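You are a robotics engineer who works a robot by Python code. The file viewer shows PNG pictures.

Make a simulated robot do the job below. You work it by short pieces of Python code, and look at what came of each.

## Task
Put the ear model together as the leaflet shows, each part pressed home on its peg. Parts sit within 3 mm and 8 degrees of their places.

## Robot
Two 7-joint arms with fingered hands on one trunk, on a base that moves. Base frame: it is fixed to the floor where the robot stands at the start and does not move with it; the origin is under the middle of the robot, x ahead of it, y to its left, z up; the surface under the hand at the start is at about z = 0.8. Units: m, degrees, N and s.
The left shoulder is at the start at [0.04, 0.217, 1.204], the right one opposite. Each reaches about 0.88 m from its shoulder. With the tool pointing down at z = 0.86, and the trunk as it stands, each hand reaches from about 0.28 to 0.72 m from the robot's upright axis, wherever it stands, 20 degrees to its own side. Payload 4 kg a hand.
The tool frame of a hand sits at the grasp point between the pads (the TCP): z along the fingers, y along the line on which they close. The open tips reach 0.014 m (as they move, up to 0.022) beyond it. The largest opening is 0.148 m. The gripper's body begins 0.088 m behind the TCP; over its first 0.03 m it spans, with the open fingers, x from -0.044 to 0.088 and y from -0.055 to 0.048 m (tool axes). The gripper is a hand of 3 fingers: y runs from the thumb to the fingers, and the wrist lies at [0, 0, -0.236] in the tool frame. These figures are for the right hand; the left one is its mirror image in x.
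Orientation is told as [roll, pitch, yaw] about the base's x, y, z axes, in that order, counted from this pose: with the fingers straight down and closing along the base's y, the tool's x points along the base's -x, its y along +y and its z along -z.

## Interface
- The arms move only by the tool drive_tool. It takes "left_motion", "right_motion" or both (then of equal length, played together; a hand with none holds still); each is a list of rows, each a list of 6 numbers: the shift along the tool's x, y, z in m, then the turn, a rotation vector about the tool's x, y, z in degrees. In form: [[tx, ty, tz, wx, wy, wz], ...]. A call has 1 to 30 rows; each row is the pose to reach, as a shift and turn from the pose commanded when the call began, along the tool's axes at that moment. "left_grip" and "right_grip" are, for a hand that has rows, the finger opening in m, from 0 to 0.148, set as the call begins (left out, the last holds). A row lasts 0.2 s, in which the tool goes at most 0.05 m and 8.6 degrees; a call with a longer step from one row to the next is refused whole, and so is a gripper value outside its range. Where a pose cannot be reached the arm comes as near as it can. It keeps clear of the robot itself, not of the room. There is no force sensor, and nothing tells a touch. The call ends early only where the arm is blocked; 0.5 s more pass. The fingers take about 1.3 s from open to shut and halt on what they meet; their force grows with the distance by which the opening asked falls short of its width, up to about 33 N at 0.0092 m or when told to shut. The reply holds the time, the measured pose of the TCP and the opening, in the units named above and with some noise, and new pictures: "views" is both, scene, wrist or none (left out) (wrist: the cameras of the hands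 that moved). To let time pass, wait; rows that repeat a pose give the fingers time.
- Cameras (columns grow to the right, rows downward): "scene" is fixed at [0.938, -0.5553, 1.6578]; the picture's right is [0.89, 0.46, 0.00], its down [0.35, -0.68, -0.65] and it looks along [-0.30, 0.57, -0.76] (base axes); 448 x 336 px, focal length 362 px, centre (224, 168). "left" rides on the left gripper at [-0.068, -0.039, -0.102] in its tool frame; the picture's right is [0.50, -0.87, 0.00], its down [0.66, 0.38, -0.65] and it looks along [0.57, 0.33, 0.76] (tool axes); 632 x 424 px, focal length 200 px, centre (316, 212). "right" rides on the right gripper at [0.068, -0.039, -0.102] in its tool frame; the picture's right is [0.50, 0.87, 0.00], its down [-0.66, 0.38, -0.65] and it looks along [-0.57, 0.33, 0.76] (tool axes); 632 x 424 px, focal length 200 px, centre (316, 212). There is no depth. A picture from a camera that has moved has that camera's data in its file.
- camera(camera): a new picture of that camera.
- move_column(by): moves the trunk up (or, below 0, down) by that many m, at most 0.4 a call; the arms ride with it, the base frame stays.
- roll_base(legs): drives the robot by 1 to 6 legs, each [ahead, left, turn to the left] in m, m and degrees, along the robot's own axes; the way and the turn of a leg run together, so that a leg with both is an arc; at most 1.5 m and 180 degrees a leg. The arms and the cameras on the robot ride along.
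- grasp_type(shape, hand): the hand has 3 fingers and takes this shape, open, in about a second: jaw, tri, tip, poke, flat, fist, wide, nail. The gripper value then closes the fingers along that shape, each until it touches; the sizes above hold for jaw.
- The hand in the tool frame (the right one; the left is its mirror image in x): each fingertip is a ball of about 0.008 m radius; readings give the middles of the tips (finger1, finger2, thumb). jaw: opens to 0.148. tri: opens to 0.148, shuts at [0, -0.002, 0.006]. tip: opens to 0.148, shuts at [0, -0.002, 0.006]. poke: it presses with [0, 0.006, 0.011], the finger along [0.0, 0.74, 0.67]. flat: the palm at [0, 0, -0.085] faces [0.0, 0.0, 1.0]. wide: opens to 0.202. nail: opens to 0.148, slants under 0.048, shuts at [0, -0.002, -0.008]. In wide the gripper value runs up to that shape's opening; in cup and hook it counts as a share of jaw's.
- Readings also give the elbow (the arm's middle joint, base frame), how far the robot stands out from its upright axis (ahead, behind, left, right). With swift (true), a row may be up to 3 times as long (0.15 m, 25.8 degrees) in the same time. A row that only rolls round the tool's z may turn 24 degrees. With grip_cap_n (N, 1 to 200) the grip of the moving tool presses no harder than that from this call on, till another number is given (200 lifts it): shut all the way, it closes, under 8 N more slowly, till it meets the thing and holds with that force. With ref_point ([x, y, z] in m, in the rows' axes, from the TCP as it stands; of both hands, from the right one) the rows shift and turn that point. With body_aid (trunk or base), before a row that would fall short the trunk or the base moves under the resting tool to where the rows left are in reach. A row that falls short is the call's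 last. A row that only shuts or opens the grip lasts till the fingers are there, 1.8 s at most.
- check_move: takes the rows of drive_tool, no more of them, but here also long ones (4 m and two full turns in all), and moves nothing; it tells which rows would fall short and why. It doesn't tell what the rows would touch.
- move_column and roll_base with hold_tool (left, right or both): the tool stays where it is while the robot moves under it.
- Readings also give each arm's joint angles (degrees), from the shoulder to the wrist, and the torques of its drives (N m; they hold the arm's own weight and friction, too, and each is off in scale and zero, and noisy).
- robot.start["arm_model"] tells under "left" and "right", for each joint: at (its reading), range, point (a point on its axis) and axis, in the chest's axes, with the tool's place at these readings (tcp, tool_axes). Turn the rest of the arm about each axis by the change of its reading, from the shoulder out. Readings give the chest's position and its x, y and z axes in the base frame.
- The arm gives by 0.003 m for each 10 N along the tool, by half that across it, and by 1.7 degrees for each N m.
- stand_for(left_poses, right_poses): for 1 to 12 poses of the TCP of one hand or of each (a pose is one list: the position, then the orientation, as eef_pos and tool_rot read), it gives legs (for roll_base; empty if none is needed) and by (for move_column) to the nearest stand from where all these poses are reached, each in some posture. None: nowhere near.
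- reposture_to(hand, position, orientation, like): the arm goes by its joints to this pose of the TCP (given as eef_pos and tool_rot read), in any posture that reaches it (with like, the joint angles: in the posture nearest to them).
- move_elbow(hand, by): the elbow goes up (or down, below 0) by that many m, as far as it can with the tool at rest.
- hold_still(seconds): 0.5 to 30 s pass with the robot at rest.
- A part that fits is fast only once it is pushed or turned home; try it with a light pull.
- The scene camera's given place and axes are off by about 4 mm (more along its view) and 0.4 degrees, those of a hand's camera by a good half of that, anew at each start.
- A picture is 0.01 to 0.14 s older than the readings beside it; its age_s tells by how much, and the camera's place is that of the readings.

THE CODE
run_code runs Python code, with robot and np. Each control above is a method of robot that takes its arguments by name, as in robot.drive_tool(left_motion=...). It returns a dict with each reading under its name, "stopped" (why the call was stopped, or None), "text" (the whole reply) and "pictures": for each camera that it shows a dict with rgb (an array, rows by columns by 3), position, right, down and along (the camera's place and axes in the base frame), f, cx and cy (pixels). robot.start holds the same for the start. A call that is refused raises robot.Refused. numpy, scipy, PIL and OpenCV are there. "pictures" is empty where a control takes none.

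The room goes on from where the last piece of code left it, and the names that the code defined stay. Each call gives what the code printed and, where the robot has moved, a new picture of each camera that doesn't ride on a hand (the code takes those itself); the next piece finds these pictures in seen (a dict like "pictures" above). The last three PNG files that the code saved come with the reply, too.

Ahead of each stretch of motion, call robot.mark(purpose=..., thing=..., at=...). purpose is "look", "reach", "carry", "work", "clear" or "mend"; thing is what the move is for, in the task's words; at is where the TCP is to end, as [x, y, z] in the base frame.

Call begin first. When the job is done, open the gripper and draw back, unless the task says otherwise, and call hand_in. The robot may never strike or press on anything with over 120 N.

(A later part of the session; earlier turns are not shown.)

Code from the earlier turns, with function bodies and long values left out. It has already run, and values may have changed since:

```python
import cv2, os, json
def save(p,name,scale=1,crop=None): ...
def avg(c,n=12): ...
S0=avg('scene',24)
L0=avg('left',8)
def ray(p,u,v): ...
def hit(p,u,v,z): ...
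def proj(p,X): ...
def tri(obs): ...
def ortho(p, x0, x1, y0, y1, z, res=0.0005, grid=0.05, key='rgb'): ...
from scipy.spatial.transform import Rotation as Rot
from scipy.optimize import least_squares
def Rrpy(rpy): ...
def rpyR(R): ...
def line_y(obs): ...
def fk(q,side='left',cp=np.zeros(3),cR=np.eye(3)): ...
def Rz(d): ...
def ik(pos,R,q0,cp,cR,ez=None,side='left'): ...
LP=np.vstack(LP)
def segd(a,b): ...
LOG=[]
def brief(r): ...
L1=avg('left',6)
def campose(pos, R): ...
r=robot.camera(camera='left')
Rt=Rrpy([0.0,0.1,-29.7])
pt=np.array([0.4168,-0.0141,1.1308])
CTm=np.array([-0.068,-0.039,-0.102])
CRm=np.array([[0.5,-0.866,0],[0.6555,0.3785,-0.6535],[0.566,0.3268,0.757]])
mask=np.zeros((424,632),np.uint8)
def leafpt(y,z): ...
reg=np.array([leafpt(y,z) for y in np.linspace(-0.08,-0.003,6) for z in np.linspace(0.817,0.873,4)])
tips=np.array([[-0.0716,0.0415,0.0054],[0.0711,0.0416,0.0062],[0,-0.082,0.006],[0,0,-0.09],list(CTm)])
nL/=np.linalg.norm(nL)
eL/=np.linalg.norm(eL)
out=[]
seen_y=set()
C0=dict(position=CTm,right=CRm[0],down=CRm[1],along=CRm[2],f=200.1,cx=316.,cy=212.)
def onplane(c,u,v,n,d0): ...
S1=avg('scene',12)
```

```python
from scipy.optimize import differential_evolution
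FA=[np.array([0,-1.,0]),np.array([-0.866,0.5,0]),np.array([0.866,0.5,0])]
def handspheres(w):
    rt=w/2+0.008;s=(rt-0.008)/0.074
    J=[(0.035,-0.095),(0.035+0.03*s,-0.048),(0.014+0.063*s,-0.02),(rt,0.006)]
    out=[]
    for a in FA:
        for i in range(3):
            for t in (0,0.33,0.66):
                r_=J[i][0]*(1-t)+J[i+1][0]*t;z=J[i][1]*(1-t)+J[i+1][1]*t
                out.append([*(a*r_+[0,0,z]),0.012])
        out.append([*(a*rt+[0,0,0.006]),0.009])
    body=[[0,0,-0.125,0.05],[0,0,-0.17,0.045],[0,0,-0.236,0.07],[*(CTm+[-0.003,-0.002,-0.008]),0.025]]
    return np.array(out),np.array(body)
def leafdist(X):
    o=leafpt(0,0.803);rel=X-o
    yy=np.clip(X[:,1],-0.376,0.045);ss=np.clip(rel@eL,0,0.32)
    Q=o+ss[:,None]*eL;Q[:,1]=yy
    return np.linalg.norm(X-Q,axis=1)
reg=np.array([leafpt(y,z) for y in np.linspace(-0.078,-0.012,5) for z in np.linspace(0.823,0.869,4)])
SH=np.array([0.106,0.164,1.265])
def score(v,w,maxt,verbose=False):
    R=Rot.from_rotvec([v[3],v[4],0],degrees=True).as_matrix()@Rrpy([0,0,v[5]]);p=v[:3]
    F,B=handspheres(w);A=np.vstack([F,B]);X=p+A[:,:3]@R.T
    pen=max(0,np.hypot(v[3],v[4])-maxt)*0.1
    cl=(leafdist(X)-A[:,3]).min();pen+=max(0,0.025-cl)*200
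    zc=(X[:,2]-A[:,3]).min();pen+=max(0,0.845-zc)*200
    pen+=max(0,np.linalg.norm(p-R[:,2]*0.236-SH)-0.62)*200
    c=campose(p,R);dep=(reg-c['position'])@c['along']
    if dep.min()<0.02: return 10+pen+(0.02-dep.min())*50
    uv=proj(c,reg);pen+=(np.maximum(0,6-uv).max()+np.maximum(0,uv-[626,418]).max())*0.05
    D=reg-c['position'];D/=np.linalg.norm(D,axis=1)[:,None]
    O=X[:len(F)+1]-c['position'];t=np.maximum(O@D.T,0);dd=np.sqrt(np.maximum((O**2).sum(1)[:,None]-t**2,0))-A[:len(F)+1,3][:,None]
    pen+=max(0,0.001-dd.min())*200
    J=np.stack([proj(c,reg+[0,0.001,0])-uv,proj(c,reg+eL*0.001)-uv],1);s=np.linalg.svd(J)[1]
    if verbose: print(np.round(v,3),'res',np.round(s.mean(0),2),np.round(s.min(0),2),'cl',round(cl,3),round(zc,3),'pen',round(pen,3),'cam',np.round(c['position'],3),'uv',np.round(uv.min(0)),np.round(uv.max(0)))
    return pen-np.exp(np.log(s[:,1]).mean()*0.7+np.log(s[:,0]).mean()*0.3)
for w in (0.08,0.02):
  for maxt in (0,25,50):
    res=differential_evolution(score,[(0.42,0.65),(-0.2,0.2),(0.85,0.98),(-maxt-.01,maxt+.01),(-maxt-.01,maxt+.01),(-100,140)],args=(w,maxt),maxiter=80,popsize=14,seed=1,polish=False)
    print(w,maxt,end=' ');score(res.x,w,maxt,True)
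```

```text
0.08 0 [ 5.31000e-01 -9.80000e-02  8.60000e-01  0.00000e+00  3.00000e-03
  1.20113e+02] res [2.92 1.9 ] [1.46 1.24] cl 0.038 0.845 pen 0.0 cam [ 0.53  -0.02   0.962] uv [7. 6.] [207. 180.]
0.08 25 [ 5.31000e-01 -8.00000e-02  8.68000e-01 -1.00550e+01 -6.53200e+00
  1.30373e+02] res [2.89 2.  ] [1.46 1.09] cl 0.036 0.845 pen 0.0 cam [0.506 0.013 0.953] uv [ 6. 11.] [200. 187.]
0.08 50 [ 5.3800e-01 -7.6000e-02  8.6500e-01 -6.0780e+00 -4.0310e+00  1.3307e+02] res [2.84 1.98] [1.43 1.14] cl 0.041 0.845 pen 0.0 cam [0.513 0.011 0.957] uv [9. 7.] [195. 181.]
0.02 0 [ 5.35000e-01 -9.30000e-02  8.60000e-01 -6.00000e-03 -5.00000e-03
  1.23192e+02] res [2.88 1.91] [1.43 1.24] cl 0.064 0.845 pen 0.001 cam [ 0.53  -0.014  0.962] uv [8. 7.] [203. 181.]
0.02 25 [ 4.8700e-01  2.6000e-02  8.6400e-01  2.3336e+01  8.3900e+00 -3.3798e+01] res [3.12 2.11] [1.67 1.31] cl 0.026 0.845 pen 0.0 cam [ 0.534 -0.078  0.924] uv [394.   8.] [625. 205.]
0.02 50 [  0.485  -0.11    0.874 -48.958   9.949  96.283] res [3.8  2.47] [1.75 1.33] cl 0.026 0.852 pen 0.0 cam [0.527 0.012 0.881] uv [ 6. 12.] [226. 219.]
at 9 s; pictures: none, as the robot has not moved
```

```python
for maxt in (0,12):
    res=differential_evolution(score,[(0.48,0.6),(-0.06,0.1),(0.86,0.92),(-maxt-.01,maxt+.01),(-maxt-.01,maxt+.01),(-90,-20)],args=(0.08,maxt),maxiter=80,popsize=14,seed=1,polish=False)
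    score(res.x,0.08,maxt,True)
from scipy.spatial.transform import Slerp
from scipy.interpolate import interp1d
class St: pass
G=St();G.p=np.array([0.4168,-0.0141,1.1308]);G.R=Rrpy([0,0.1,-29.7]);G.r=None
def plan(wps,vmax=0.04,wmax=7.5,blend=0.04,vend=None,p0=None,R0=None):
    """wps: list of (pos, yaw or R). Smooth path with rounded corners, eased speed. Returns list of poses."""
    p0=G.p if p0 is None else p0;R0=G.R if R0 is None else R0
    Ps=[np.array(p0)]+[np.array(w[0],float) for w in wps];Rs=[R0]+[Rrpy([0,0,w[1]]) if np.isscalar(w[1]) else w[1] for w in wps]
    # unwrapped yaw + tilt
    def yt(R,prev):
        z=-R[:,2];ax=np.cross([0,0,1],z);n=np.linalg.norm(ax);t=ax/n*np.arctan2(n,z[2]) if n>1e-9 else np.zeros(3)
        y=rpyR(Rot.from_rotvec(-t).as_matrix()@R)[2]
        if prev is not None: y=prev+(y-prev+180)%360-180
        return np.array([*np.degrees(t[:2]),y])
    A=[yt(Rs[0],None)]
    for R in Rs[1:]: A.append(yt(R,A[-1][2]))
    V=np.hstack([np.array(Ps),np.array(A)])
    dense=[V[0]]
    for i in range(1,len(V)):
        if i<len(V)-1:
            l0=np.linalg.norm(V[i,:3]-V[i-1,:3])+1e-9;l1=np.linalg.norm(V[i+1,:3]-V[i,:3])+1e-9
            b=min(blend,l0*0.5,l1*0.5);a=V[i]+(V[i-1]-V[i])*b/l0;c=V[i]+(V[i+1]-V[i])*b/l1
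            for t in np.linspace(0,1,20): dense.append((1-t)**2*a+2*t*(1-t)*V[i]+t*t*c)
        else: dense.append(V[i])
    dense=np.array(dense);dd=np.diff(dense,axis=0)
    ds=np.maximum(np.linalg.norm(dd[:,:3],axis=1)/vmax,np.linalg.norm(dd[:,3:],axis=1)/wmax)+1e-9
    s=np.r_[0,np.cumsum(ds)];T=s[-1]
    n=max(1,int(np.ceil(T)))
    while True:
        k=np.arange(n)+0.5;wgt=np.minimum(1,np.minimum(k/1.5,(n-k)/2.0))
        if wgt.sum()>=T or n>=30: break
        n+=1
    ss=np.cumsum(wgt)/wgt.sum()*T
    Q=interp1d(s,dense,axis=0)(np.clip(ss,0,T))
    return [(q[:3],Rot.from_rotvec([q[3],q[4],0],degrees=True).as_matrix()@Rrpy([0,0,q[5]])) for q in Q]
def rows(poses):
    return [[*map(float,G.R.T@(p-G.p)),*map(float,Rot.from_matrix(G.R.T@R).as_rotvec(degrees=True))] for p,R in poses]
def run(poses,grip=None,**kw):
    a=dict(left_motion=rows(poses),**kw)
    if grip is not None: a['left_grip']=grip
    r=robot.drive_tool(**a);G.r=r;LOG.append(r);brief(r)
    if r['stopped'] is None: G.p,G.R=np.array(poses[-1][0]),poses[-1][1]
    else:
        print(r['text']);G.p=np.array(r['left_eef_pos']);G.R=Rrpy(r['left_tool_rot'])
    print('  cmd',np.round(G.p,4),np.round(rpyR(G.R),1),'tips',r['left_fingertips'])
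    return r
def chk(poses,w=0.148):
    r=robot.check_move(left_motion=rows(poses));print(len(poses),r['text'])
    F,B=handspheres(w);A=np.vstack([F,B])
    print('min leaflet clearance',min((np.linalg.norm((p+A[:,:3]@R.T)[:,None]-LP[None],axis=2).min(1)-A[:,3]).min() for p,R in poses))
pl=plan([([0.53,-0.005,1.04],-45),([0.538,0.008,0.865],-57)],blend=0.08);chk(pl)
```

```text
[ 5.3000e-01  9.0000e-03  8.6000e-01  1.0000e-03  0.0000e+00 -5.9769e+01] res [2.9  1.89] [1.45 1.24] cl 0.038 0.845 pen 0.001 cam [ 0.531 -0.07   0.962] uv [425.   7.] [626. 181.]
[ 5.2500e-01  6.0000e-03  8.6300e-01  6.1010e+00 -8.8700e-01 -6.1804e+01] res [2.94 1.96] [1.47 1.18] cl 0.032 0.845 pen 0.0 cam [ 0.521 -0.083  0.956] uv [420.   7.] [624. 182.]
10 every row is in reach
left fingertips at the last pose, as now bent (base frame): [[0.611, -0.029, 0.859], [0.534, 0.091, 0.859], [0.47, -0.036, 0.859]]
min leaflet clearance 0.025850629873585558
at 9 s; pictures: scene
```

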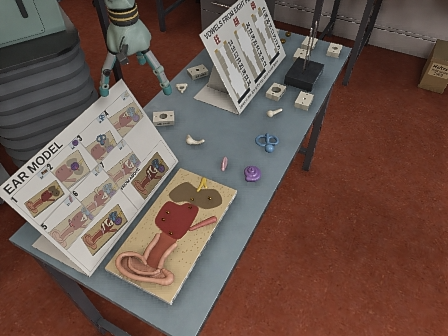

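```python
robot.mark(purpose='look',thing='leaflet, view from above',at=[0.533,0.008,0.862])
pl=plan([([0.535,-0.005,1.04],-45),([0.533,0.008,0.862],-59)],blend=0.08)
r=run(pl,grip=0.08)
L2=avg('left',16);save(L2,'l.png',2)
print({k:v for k,v in L2.items() if k not in('rgb','f32')})
```

```text
t 11.1 stopped None pos [0.533, 0.0063, 0.864] rot [-0.1, 0.1, -59.0] w 0.0795 elbow [0.4483, 0.2651, 1.1673]
  q [67.1, 48.7, -85.7, 95.6, -134.5, 94.0, -99.3] tq [16.42, 1.29, 6.21, -1.39, -0.12, -0.29, -0.15] chest [-0.0311, -0.003, 1.2635] base [-0.0318, -0.0022, -30.0]
  cmd [0.533 0.008 0.862] [  0.   0. -59.] tips [[-0.0409, 0.0245, 0.0064], [0.0409, 0.0229, 0.0057], [0.0004, -0.0481, 0.0056]]
{'position': array([ 0.5353, -0.0716,  0.965 ]), 'right': array([-0.99979553, -0.01982389,  0.00398986]), 'down': array([-0.01237443,  0.75584528,  0.65463332]), 'along': array([-0.0159931 ,  0.65445009, -0.75593604]), 'f': 200.1, 'cx': 316.0, 'cy': 212.0, 'age_s': 0.031}
at 11 s; pictures: scene, l.png
```

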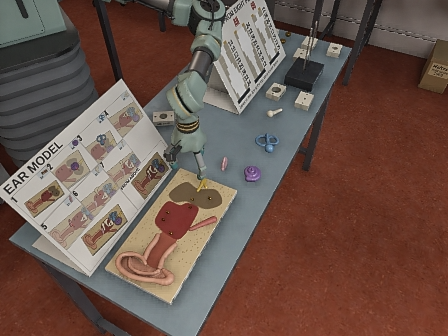

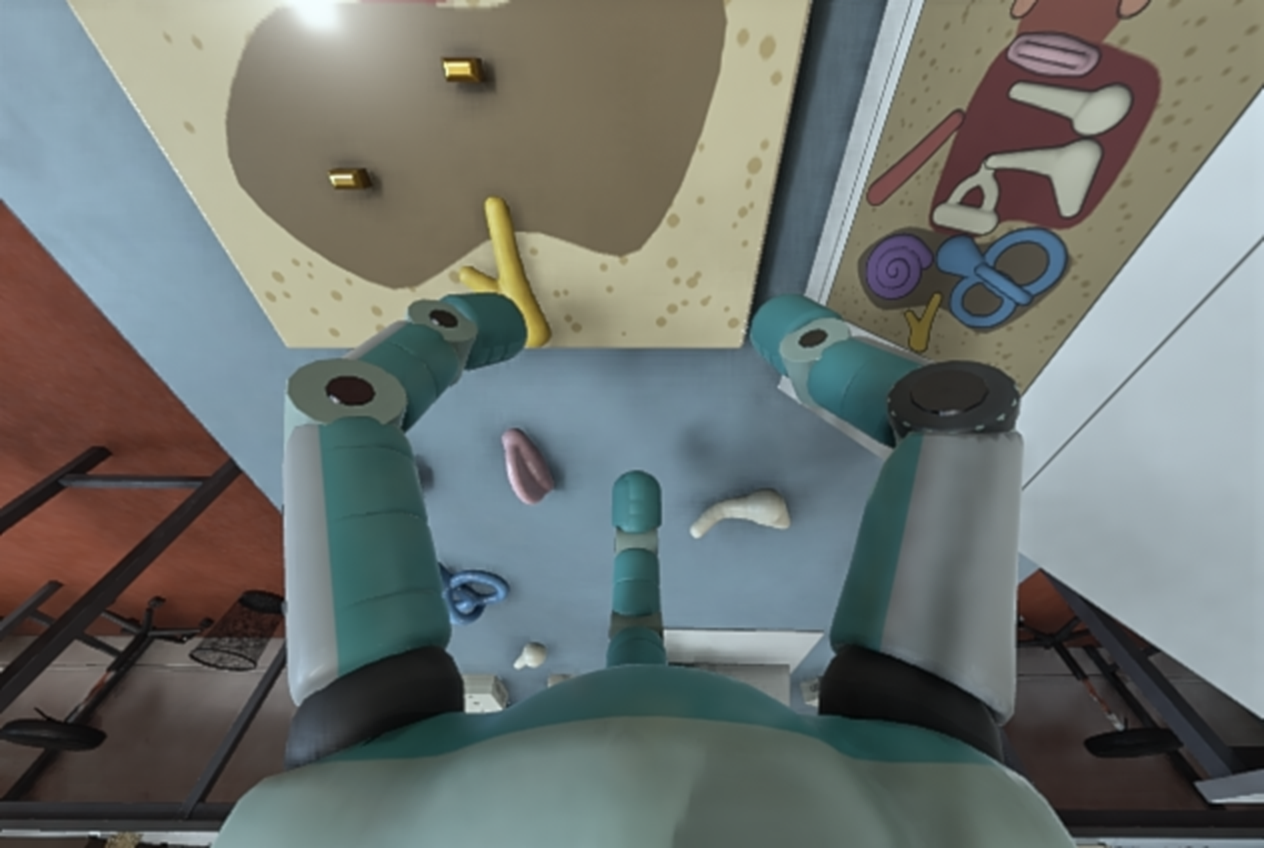

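```python
def planeview(p,o,ex,ey,W,Hh,res):
    X=o+np.arange(W)[None,:,None]*res*ex+np.arange(Hh)[:,None,None]*res*ey
    uv=proj(p,X).astype(np.float32)
    bad=((X-p['position'])@p['along'])<0.005
    uv[bad]=-100
    return np.clip(cv2.remap(p['f32'],uv[...,0]-0.5,uv[...,1]-0.5,cv2.INTER_CUBIC),0,255).astype(np.uint8)
ex=np.array([0,1.,0])
save(planeview(L2,leafpt(-0.09,0.882),ex,-eL,1300,1100,0.00007),'a.png')
save(ortho(L2,0.475,0.69,-0.11,0.03,0.815,0.00017,0.02,'f32'),'b.png')
save(L2,'c.png',12,(150,15,260,110))
```

```text
at 11 s; pictures: a.png, b.png, c.png
```

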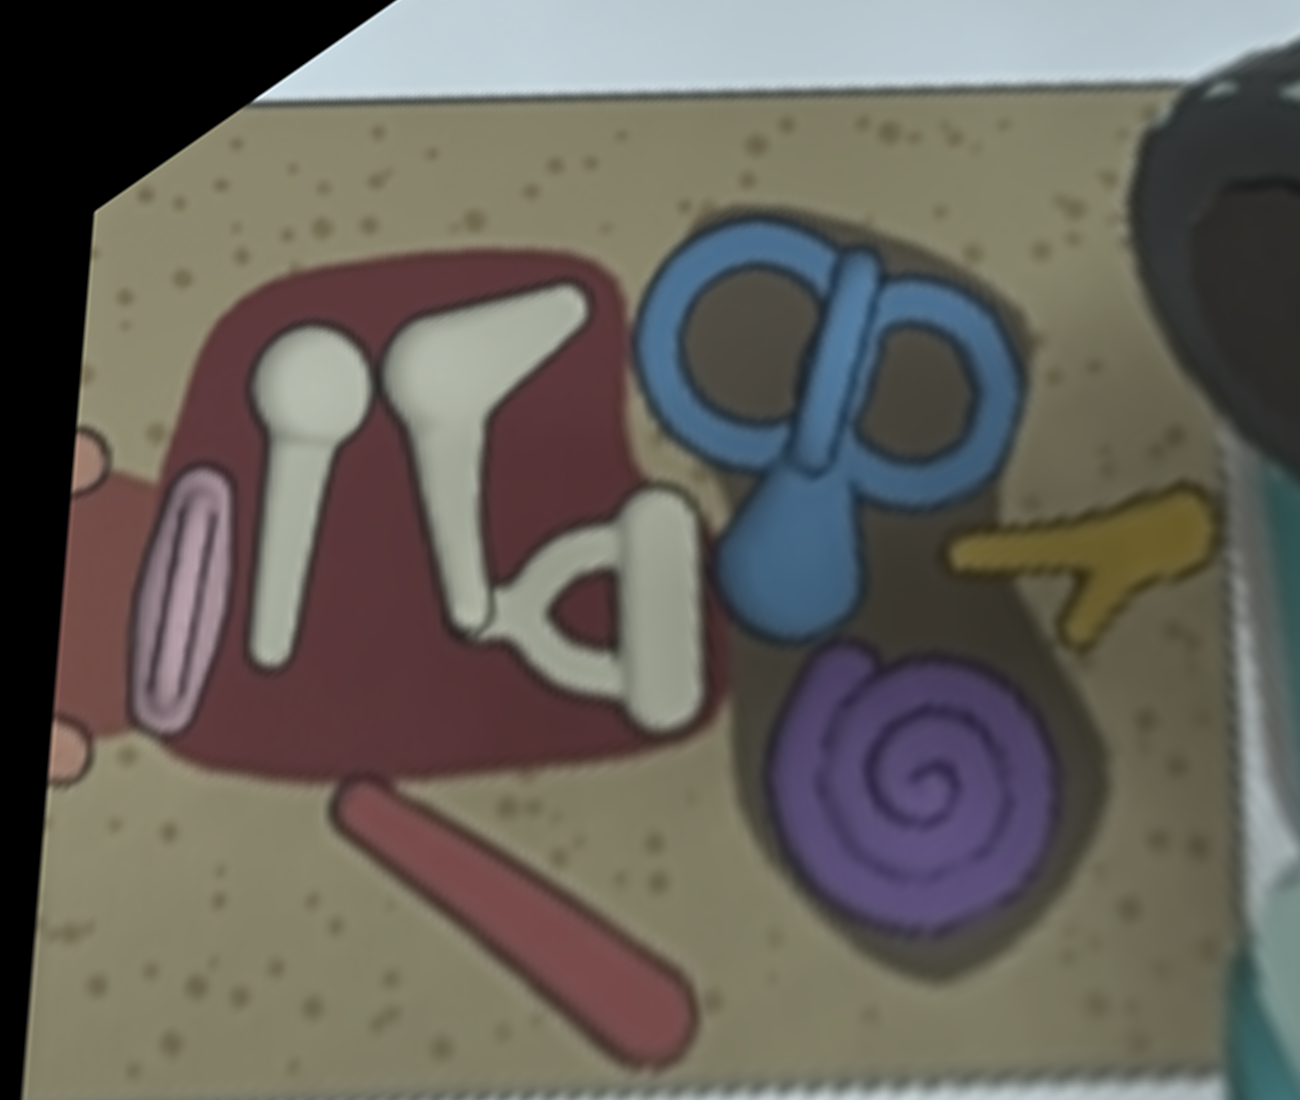

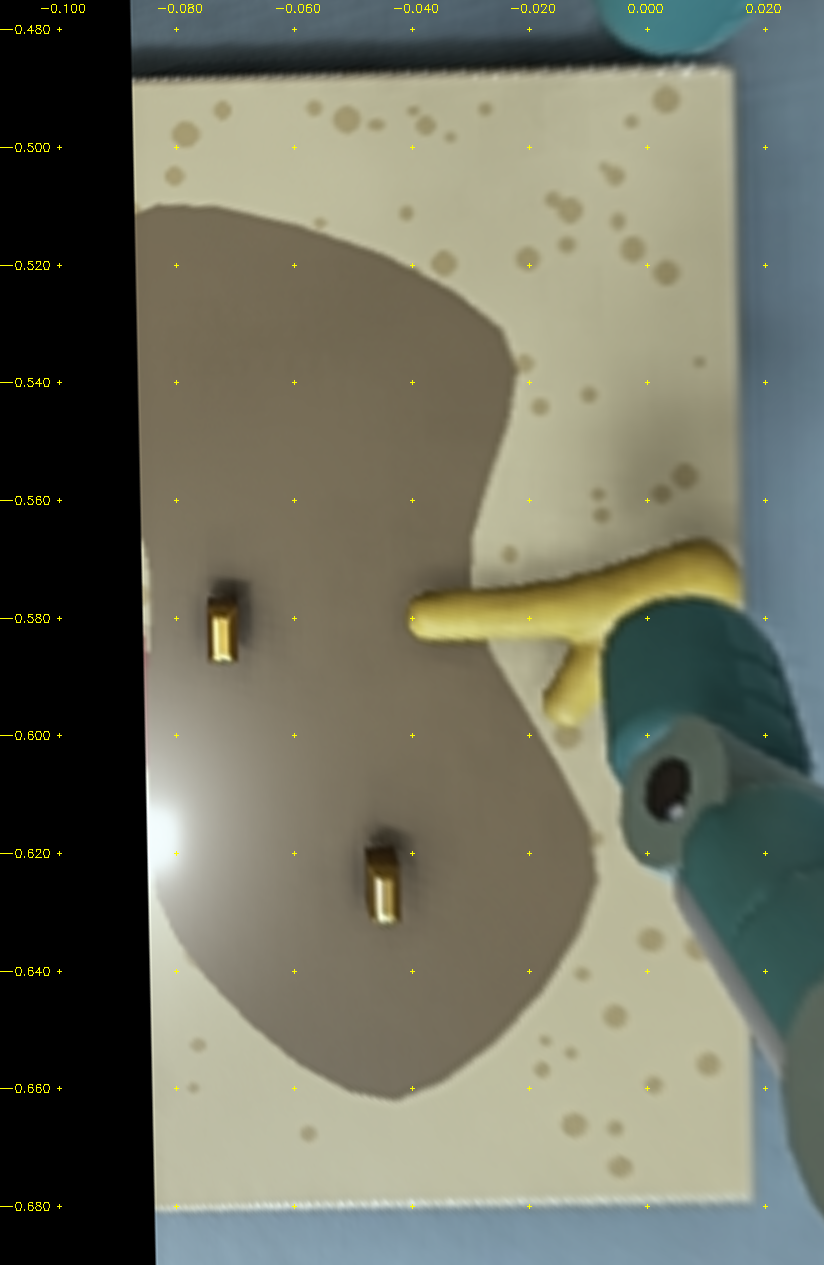

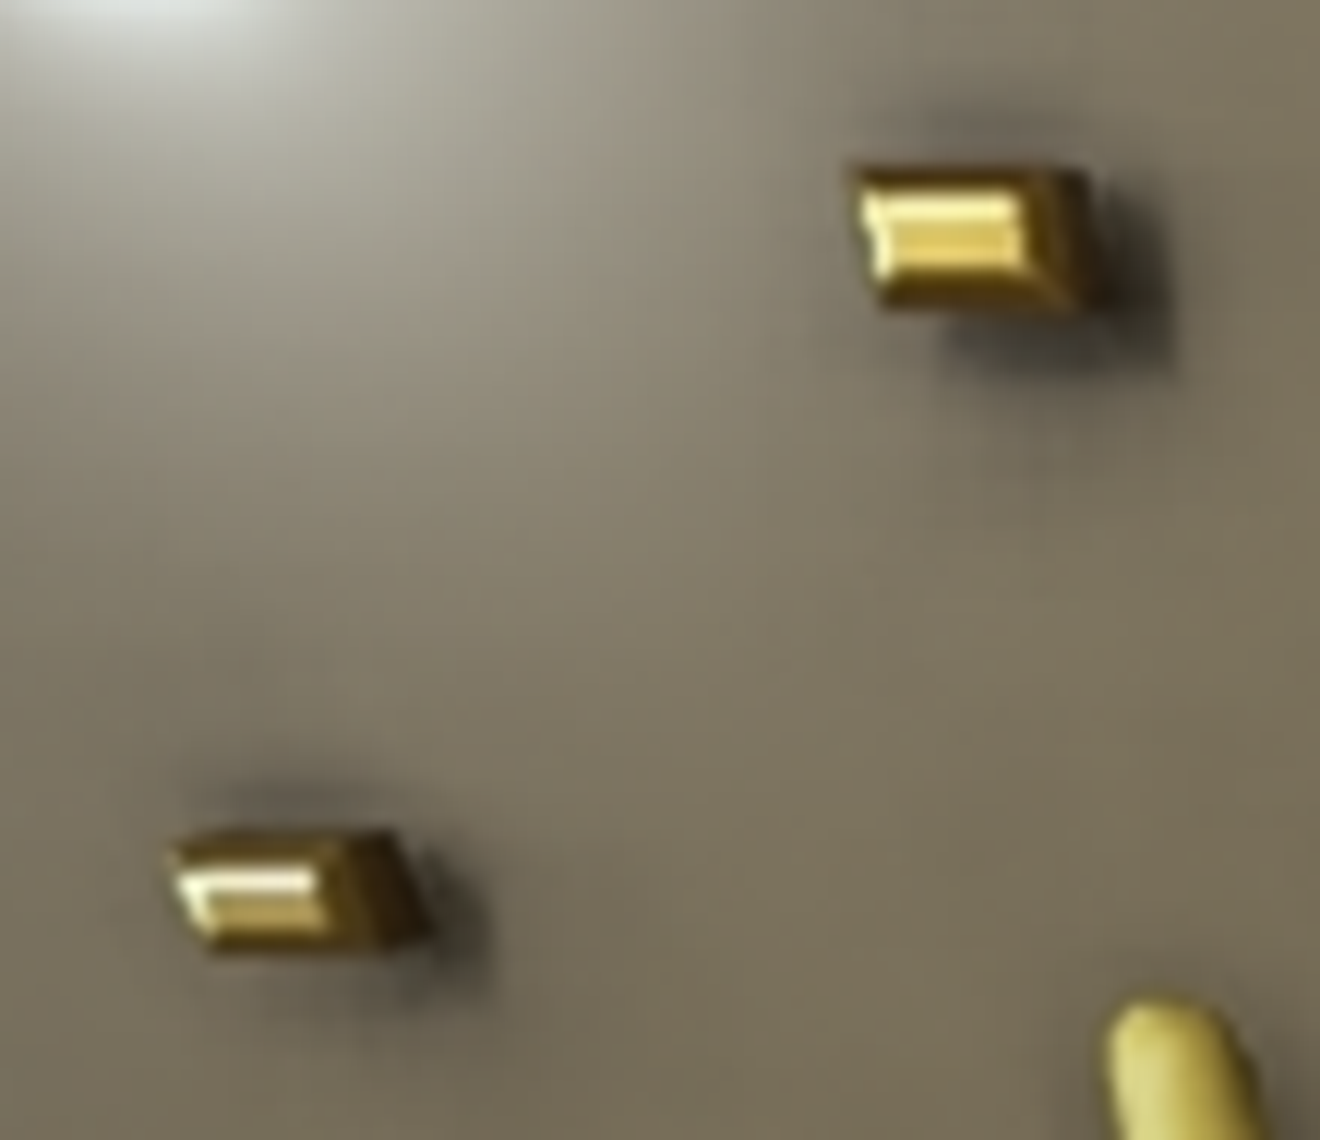

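```python
from scipy import ndimage as ndi
import pickle
VW={'L0':L0,'L1':L1,'L2':L2}
def gray(p): return p['f32']@np.array([0.25,0.35,0.4],np.float32)
def sample(img,uv,interp=cv2.INTER_CUBIC):
    uv=np.asarray(uv,np.float32);sh=uv.shape[:-1];uv=uv.reshape(-1,2);n=len(uv);W=1000;pad=(-n)%W
    uv=np.vstack([uv,np.zeros((pad,2),np.float32)]).reshape(-1,W,2)
    o=cv2.remap(img,uv[...,0]-0.5,uv[...,1]-0.5,interp,borderMode=cv2.BORDER_REPLICATE)
    o=o.reshape(-1,*img.shape[2:])[:n];return o.reshape(*sh,*img.shape[2:])
def blobs(p,mapf,x0,x1,y0,y1,res=0.00025,thr=0.012):
    # dark speckles on the beige ground; mapf: (X,Y)->uv
    xs=np.arange(x0,x1,res);ys=np.arange(y0,y1,res);X,Y=np.meshgrid(xs,ys,indexing='ij')
    uv=mapf(X,Y);ok=(uv[...,0]>2)&(uv[...,0]<630)&(uv[...,1]>2)&(uv[...,1]<422)
    im=sample(p['f32'],uv);g=np.log(np.maximum(im@np.array([0.2,0.3,0.5]),1))
    s=0.0011/res
    d=ndi.gaussian_filter(g,s*1.8)-ndi.gaussian_filter(g,s*0.8)
    bg=ndi.grey_closing(ndi.gaussian_filter(g,2),size=(21,21))
    rng=ndi.maximum_filter(bg,25)-ndi.minimum_filter(bg,25)
    col=ndi.gaussian_filter(im,(8,8,0));be=(np.abs(col[...,0]/col[...,1]-1.02)<0.08)&(col[...,2]/col[...,1]<0.9)&(col[...,2]/col[...,1]>0.6)
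    good=ndi.binary_erosion(ok,iterations=12)&(rng<0.10)&be
    pk=(d==ndi.maximum_filter(d,9))&(d>thr)&good
    out=[]
    for i,j in zip(*np.nonzero(pk)):
        if i<2 or j<2 or i>len(xs)-3 or j>len(ys)-3: continue
        a,b,c=d[i-2,j],d[i,j],d[i+2,j];di=(a-c)/(a-2*b+c)
        a,b,c=d[i,j-2],d[i,j],d[i,j+2];dj=(a-c)/(a-2*b+c)
        out.append([xs[i]+di*res,ys[j]+dj*res,d[i,j]])
    out=np.array(out).reshape(-1,3)
    return out,im
ZB=0.815
def boardmap(p,z=None): return lambda X,Y: proj(p,np.stack([X,Y,np.full_like(X,ZB if z is None else z)],-1))
bb=np.array([(185,133),(222,110),(174,176),(347,118),(485,109),(406,213),(443,262),(527,258),(569,209),(540,406),(589,395),(684,476),(651,940),(615,1015),(574,1125),(308,1134)],float)
ll=np.array([(756,145),(787,125),(748,180),(888,132),(1004,126),(939,212),(970,250),(1041,250),(1074,209),(1054,377),(1095,366),(1175,437),(1158,840),(1129,908),(1097,1005),(869,1015)],float)
bxy=np.c_[0.475+bb[:,1]*0.00017,-0.11+bb[:,0]*0.00017]
luv=proj(L2,leafpt(-0.09,0.882)+ll[:,:1]*0.00007*ex-ll[:,1:]*0.00007*eL)
HL,_=cv2.findHomography(bxy,luv,0)
def happly(H,X,Y):
    w=H[2,0]*X+H[2,1]*Y+H[2,2];return np.stack([(H[0,0]*X+H[0,1]*Y+H[0,2])/w,(H[1,0]*X+H[1,1]*Y+H[1,2])/w],-1)
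print(np.round(happly(HL,bxy[:,0],bxy[:,1])-luv,2))
def drawb(im,b,x0,y0,res=0.00025):
    im=np.ascontiguousarray(np.clip(im,0,255).astype(np.uint8))
    for x,y,_ in b: cv2.circle(im,(int((y-y0)/res),int((x-x0)/res)),11,(255,0,0),1)
    return im
bl,im=blobs(L2,lambda X,Y:happly(HL,X,Y),0.48,0.69,-0.23,0.025);save(drawb(im,bl,0.48,-0.23),'a.png')
b2,im=blobs(L2,boardmap(L2),0.48,0.69,-0.23,0.025);save(drawb(im,b2,0.48,-0.23),'b.png')
b1,im=blobs(L1,boardmap(L1),0.48,0.69,-0.23,0.025);save(drawb(im,b1,0.48,-0.23),'c.png')
print(len(bl),len(b2),len(b1))
```

```text
[[ 0.11  0.08]
 [ 0.02 -0.07]
 [ 0.03 -0.08]
 [-0.19  0.19]
 [ 0.23 -0.06]
 [-0.02  0.06]
 [-0.5  -0.09]
 [ 0.05 -0.09]
 [ 0.    0.01]
 [ 0.2   0.05]
 [ 0.01 -0.08]
 [ 0.12  0.09]
 [-0.08  0.  ]
 [ 0.01  0.05]
 [-0.1  -0.07]
 [ 0.11  0.02]]
93 39 42
at 11 s; pictures: a.png, b.png, c.png
```

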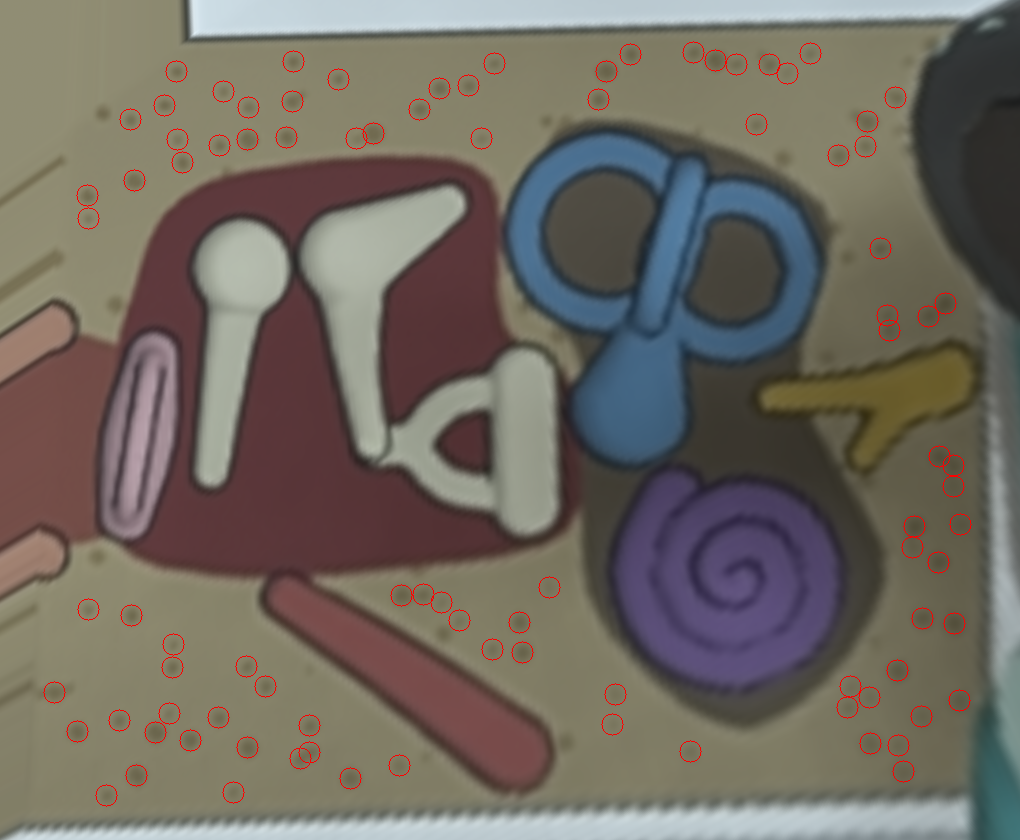

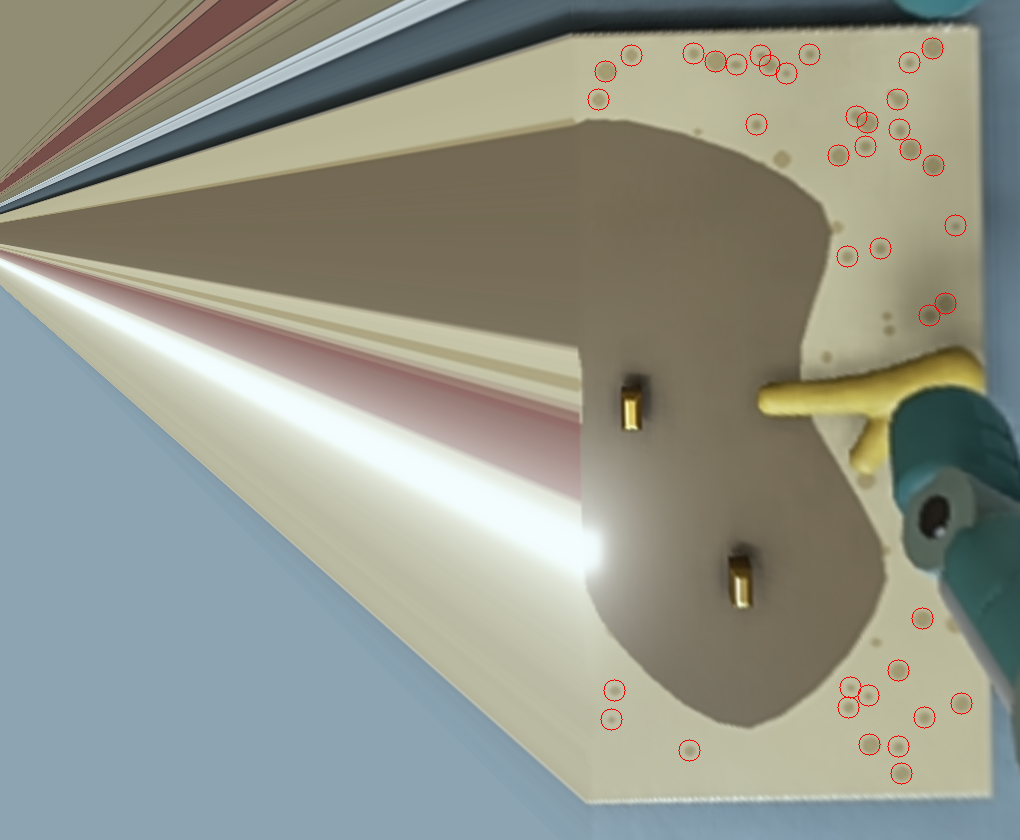

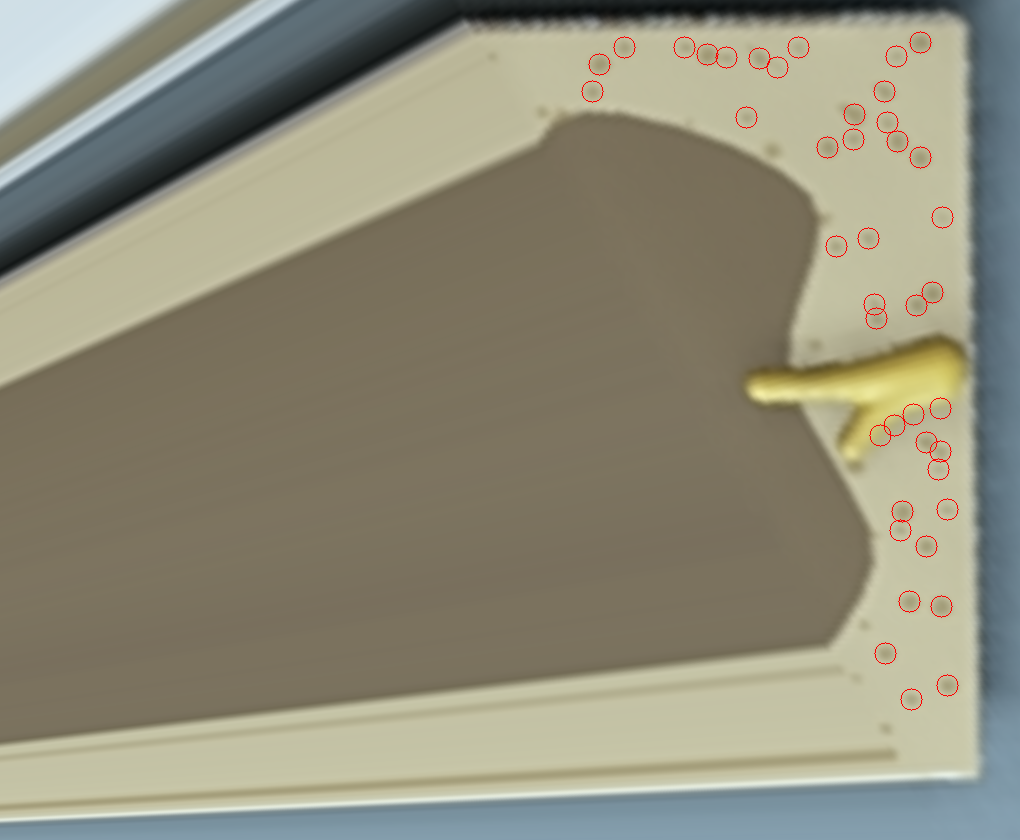

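```python
from scipy.spatial import cKDTree
from scipy.sparse import lil_matrix
MAP=[list(b[:2]) for b in bl]          # speckle map
OBS={'leaf':{i:happly(HL,np.array(m[0]),np.array(m[1])) for i,m in enumerate(MAP)}}
GIV={k:dict(position=v['position'].copy(),Rc=np.array([v['right'],v['down'],v['along']])) for k,v in VW.items()}
TIE={}   # name -> {view:(u,v)}
TIEX={}
HE=np.zeros(7);DV={}
def setpose(k,he=None,dv=None,into=None):
    he=HE if he is None else he;dv=DV.get(k,np.zeros(6)) if dv is None else dv
    g=GIV[k];Rc=g['Rc']                       # rows: camera axes in base
    pos=g['position']+Rc.T@he[:3]+dv[:3]
    R=Rot.from_rotvec(he[3:6]).as_matrix()@Rc@Rot.from_rotvec(dv[3:]).as_matrix()
    c={} if into is None else into
    c.update(position=pos,right=R[0],down=R[1],along=R[2],f=200.1*(1+he[6]),cx=316.,cy=212.);return c
def match(k,add=True,tol=0.0012,search=0.007):
    p=VW[k];b,im=blobs(p,boardmap(p),0.48,0.69,-0.36,0.025)
    if len(b)<3: print(k,'few blobs',len(b));return
    M=np.array(MAP);T=cKDTree(M);best=None
    for dx in np.arange(-search,search,0.0005):
        for dy in np.arange(-search,search,0.0005):
            d,_=T.query(b[:,:2]+[dx,dy]);s=np.exp(-(d/0.0012)**2).sum()
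            if best is None or s>best[0]: best=(s,dx,dy)
    q=b[:,:2]+best[1:]
    for t in (0.002,0.0015,tol,tol):
        d,i=T.query(q);m=d<t
        if m.sum()<3: break
        A,_=cv2.estimateAffinePartial2D(b[m,:2]*1000,M[i[m]]*1000,method=cv2.LMEDS) if m.sum()<8 else cv2.estimateAffine2D(b[m,:2]*1000,M[i[m]]*1000,method=cv2.LMEDS)
        q=(b[:,:2]*1000@A[:,:2].T+A[:,2])/1000
    d,i=T.query(q);uv=boardmap(p)(b[:,0],b[:,1]);OBS[k]={}
    for j in range(len(b)):
        if d[j]<tol: OBS[k][int(i[j])]=uv[j]
        elif add and d[j]>0.003 and b[j,2]>0.018: MAP.append(list(q[j]));OBS[k][len(MAP)-1]=uv[j]
    print(k,'blobs',len(b),'matched',(d<tol).sum(),'shift',np.round(best[1:],4))
def BA(sp=0.0006,sr=0.002,verbose=True):
    global HE,ZB,HL,MAP
    ks=list(VW);tn=list(TIE);nm=len(MAP);M0=np.array(MAP)
    cen=np.array([0.58,-0.1]);ref=np.array([[0.5,-0.2],[0.5,0.0],[0.67,0.0],[0.67,-0.2]])
    for t in tn:
        if t not in TIEX: TIEX[t]=tri([(VW[k],*uv) for k,uv in TIE[t].items()])[0]
    x0=np.r_[HE*1000,ZB*1000,happly(HL,ref[:,0],ref[:,1]).ravel(),np.concatenate([DV.get(k,np.zeros(6))*1000 for k in ks]),M0.ravel()*1000,np.concatenate([TIEX[t]*1000 for t in tn]+[[]])]
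    o1=16;o2=o1+6*len(ks);o3=o2+2*nm
    O={k:(np.array(list(v),int),np.array(list(v.values()))) for k,v in OBS.items() if len(v)}
    def homog(pts):
        A=[];b=[]
        for (X,Y),(u,v) in zip(ref,pts):
            A+=[[X,Y,1,0,0,0,-u*X,-u*Y],[0,0,0,X,Y,1,-v*X,-v*Y]];b+=[u,v]
        return np.r_[np.linalg.solve(A,b),1].reshape(3,3)
    def f(x,det=False):
        he=x[:7]/1000;zb=x[7]/1000;H=homog(x[8:16].reshape(4,2));M=x[o2:o3].reshape(-1,2)/1000;e=[];D={}
        cams={k:setpose(k,he,x[o1+6*i:o1+6*i+6]/1000) for i,k in enumerate(ks)}
        for k,(ids,uv) in O.items():
            r_=(happly(H,M[ids,0],M[ids,1]) if k=='leaf' else proj(cams[k],np.c_[M[ids],np.full(len(ids),zb)]))-uv
            D[k]=r_;n=np.linalg.norm(r_,axis=1,keepdims=True)/0.15
            e.append((r_/0.15/(1+(n/2)**2)**0.25).ravel())
        for i,t in enumerate(tn):
            for k,uv in TIE[t].items():
                r_=proj(cams[k],x[o3+3*i:o3+3*i+3]/1000)-uv;e.append(r_/0.4);D[t+':'+k]=r_[None]
        e.append(he/np.array([.002,.002,.002,.004,.004,.004,.0005]))
        e.append((x[o1:o2].reshape(-1,6)/1000/np.array([sp,sp,sp,sr,sr,sr])).ravel())
        e.append((M-M0).ravel()/0.02)
        return D if det else np.concatenate(e)
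    s=least_squares(f,x0,method='lm',x_scale=1.0,max_nfev=len(x0)*12);x=s.x
    HE=x[:7]/1000;ZB=x[7]/1000;HL=homog(x[8:16].reshape(4,2));MAP=[list(m) for m in x[o2:o3].reshape(-1,2)/1000]
    for i,k in enumerate(ks): DV[k]=x[o1+6*i:o1+6*i+6]/1000;setpose(k,into=VW[k])
    for i,t in enumerate(tn): TIEX[t]=x[o3+3*i:o3+3*i+3]/1000
    if verbose:
        cov=np.linalg.pinv(s.jac.T@s.jac);sd=np.sqrt(np.diag(cov))
        print('HE',np.round(HE*1000,2),'sd',np.round(sd[:7],2),'ZB',round(ZB,5),round(sd[7],2))
        D=f(x,True)
        for k in ['leaf']+ks: print(k,len(D.get(k,[])),'med',round(float(np.median(np.linalg.norm(D[k],axis=1))),3) if k in D else None,np.round(DV[k]*1000,2) if k in DV else '')
        for t in tn: print(t,np.round(TIEX[t],4),[np.round(D[t+':'+k][0],1).tolist() for k in TIE[t]])
match('L2');BA(verbose=False);ZB=0.819
MAP=[list(VW['L2']['position'][:2]+(np.array(m)-VW['L2']['position'][:2])*(0.965-0.819)/(0.965-0.815)) for m in MAP]
ids=list(OBS['leaf']);HL,_=cv2.findHomography(np.array([MAP[i] for i in ids]),np.array([OBS['leaf'][i] for i in ids]),0)
match('L1');BA()
```

```text
L2 blobs 39 matched 30 shift [-0. -0.]
L1 blobs 42 matched 38 shift [0.003  0.0025]
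HE [-0.27 -0.68 -0.56 -1.49  3.36  3.91  0.  ] sd [1.33 1.68 1.77 2.66 3.2  3.23 0.5 ] ZB 0.81872 2.24
leaf 93 med 0.0 
L0 0 med None [0. 0. 0. 0. 0. 0.]
L1 42 med 0.059 [ 0.33  0.21  0.11 -0.87  1.28 -1.02]
L2 39 med 0.032 [-0.37 -0.1  -0.11  0.5  -0.25  0.83]
at 11 s; pictures: none, as the robot has not moved
```

```python
def gridlines(im,x0,y0,res,grid):
    im=np.ascontiguousarray(np.clip(im,0,255).astype(np.uint8));x1=x0+im.shape[0]*res;y1=y0+im.shape[1]*res
    for g in np.arange(np.ceil(x0/grid)*grid,x1,grid):
        r=int(round((g-x0)/res)); cv2.putText(im,'%.3f'%g,(2,r+4),0,0.4,(255,255,0),1)
        for h in np.arange(np.ceil(y0/grid)*grid,y1,grid):
            cv2.drawMarker(im,(int(round((h-y0)/res)),r),(255,255,0),0,5,1)
    for h in np.arange(np.ceil(y0/grid)*grid,y1,grid):
        cv2.putText(im,'%.3f'%h,(int(round((h-y0)/res))-20,12),0,0.4,(255,255,0),1)
    return im
def leafview(x0,x1,y0,y1,res,grid=0.01):
    X,Y=np.meshgrid(np.arange(x0,x1,res),np.arange(y0,y1,res),indexing='ij')
    im=sample(L2['f32'],happly(HL,X,Y));return gridlines(im,x0,y0,res,grid) if grid else np.clip(im,0,255).astype(np.uint8)
save(leafview(0.5,0.66,-0.215,-0.005,0.00015),'a.png')
save(np.hstack([ortho(L1,0.56,0.74,0.06,0.16,0.814,0.0002,0.02,'f32'),ortho(S0,0.56,0.74,0.06,0.16,0.814,0.0002,0.02,'f32')]),'b.png')
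def cropim(p,c,half,sc):
    u=c[0]-half+(np.arange(int(2*half*sc))+.5)/sc;v=c[1]-half+(np.arange(int(2*half*sc))+.5)/sc
    U,V=np.meshgrid(u,v);return np.ascontiguousarray(np.clip(sample(p['f32'],np.stack([U,V],-1)),0,255).astype(np.uint8))
def circ(c,X,r,n=60):
    d=X-c['position'];L=np.linalg.norm(d);d=d/L;a=np.cross(d,[0.3,0.2,0.9]);a/=np.linalg.norm(a);b=np.cross(d,a);t=np.linspace(0,2*np.pi,n)
    return proj(c,X-d*r*r/L+np.sqrt(1-(r/L)**2)*r*(np.cos(t)[:,None]*a+np.sin(t)[:,None]*b))
def drawpts(im,uv,c,half,sc,col=(255,0,0),rad=1):
    for u,v in uv: cv2.circle(im,(int((u-c[0]+half)*sc),int((v-c[1]+half)*sc)),rad,col,-1)
ims=[]
for p,rt in ((L1,0.0822),(L2,0.0478)):
    row=[]
    for a in FA:
        X=a*rt+[0,0,0.006];c=proj(C0,X);im=cropim(p,c,36,6);drawpts(im,circ(C0,X,0.008),c,36,6);row.append(im)
    ims.append(np.hstack(row))
save(np.vstack(ims),'c.png')
```

```text
at 11 s; pictures: a.png, b.png, c.png
```

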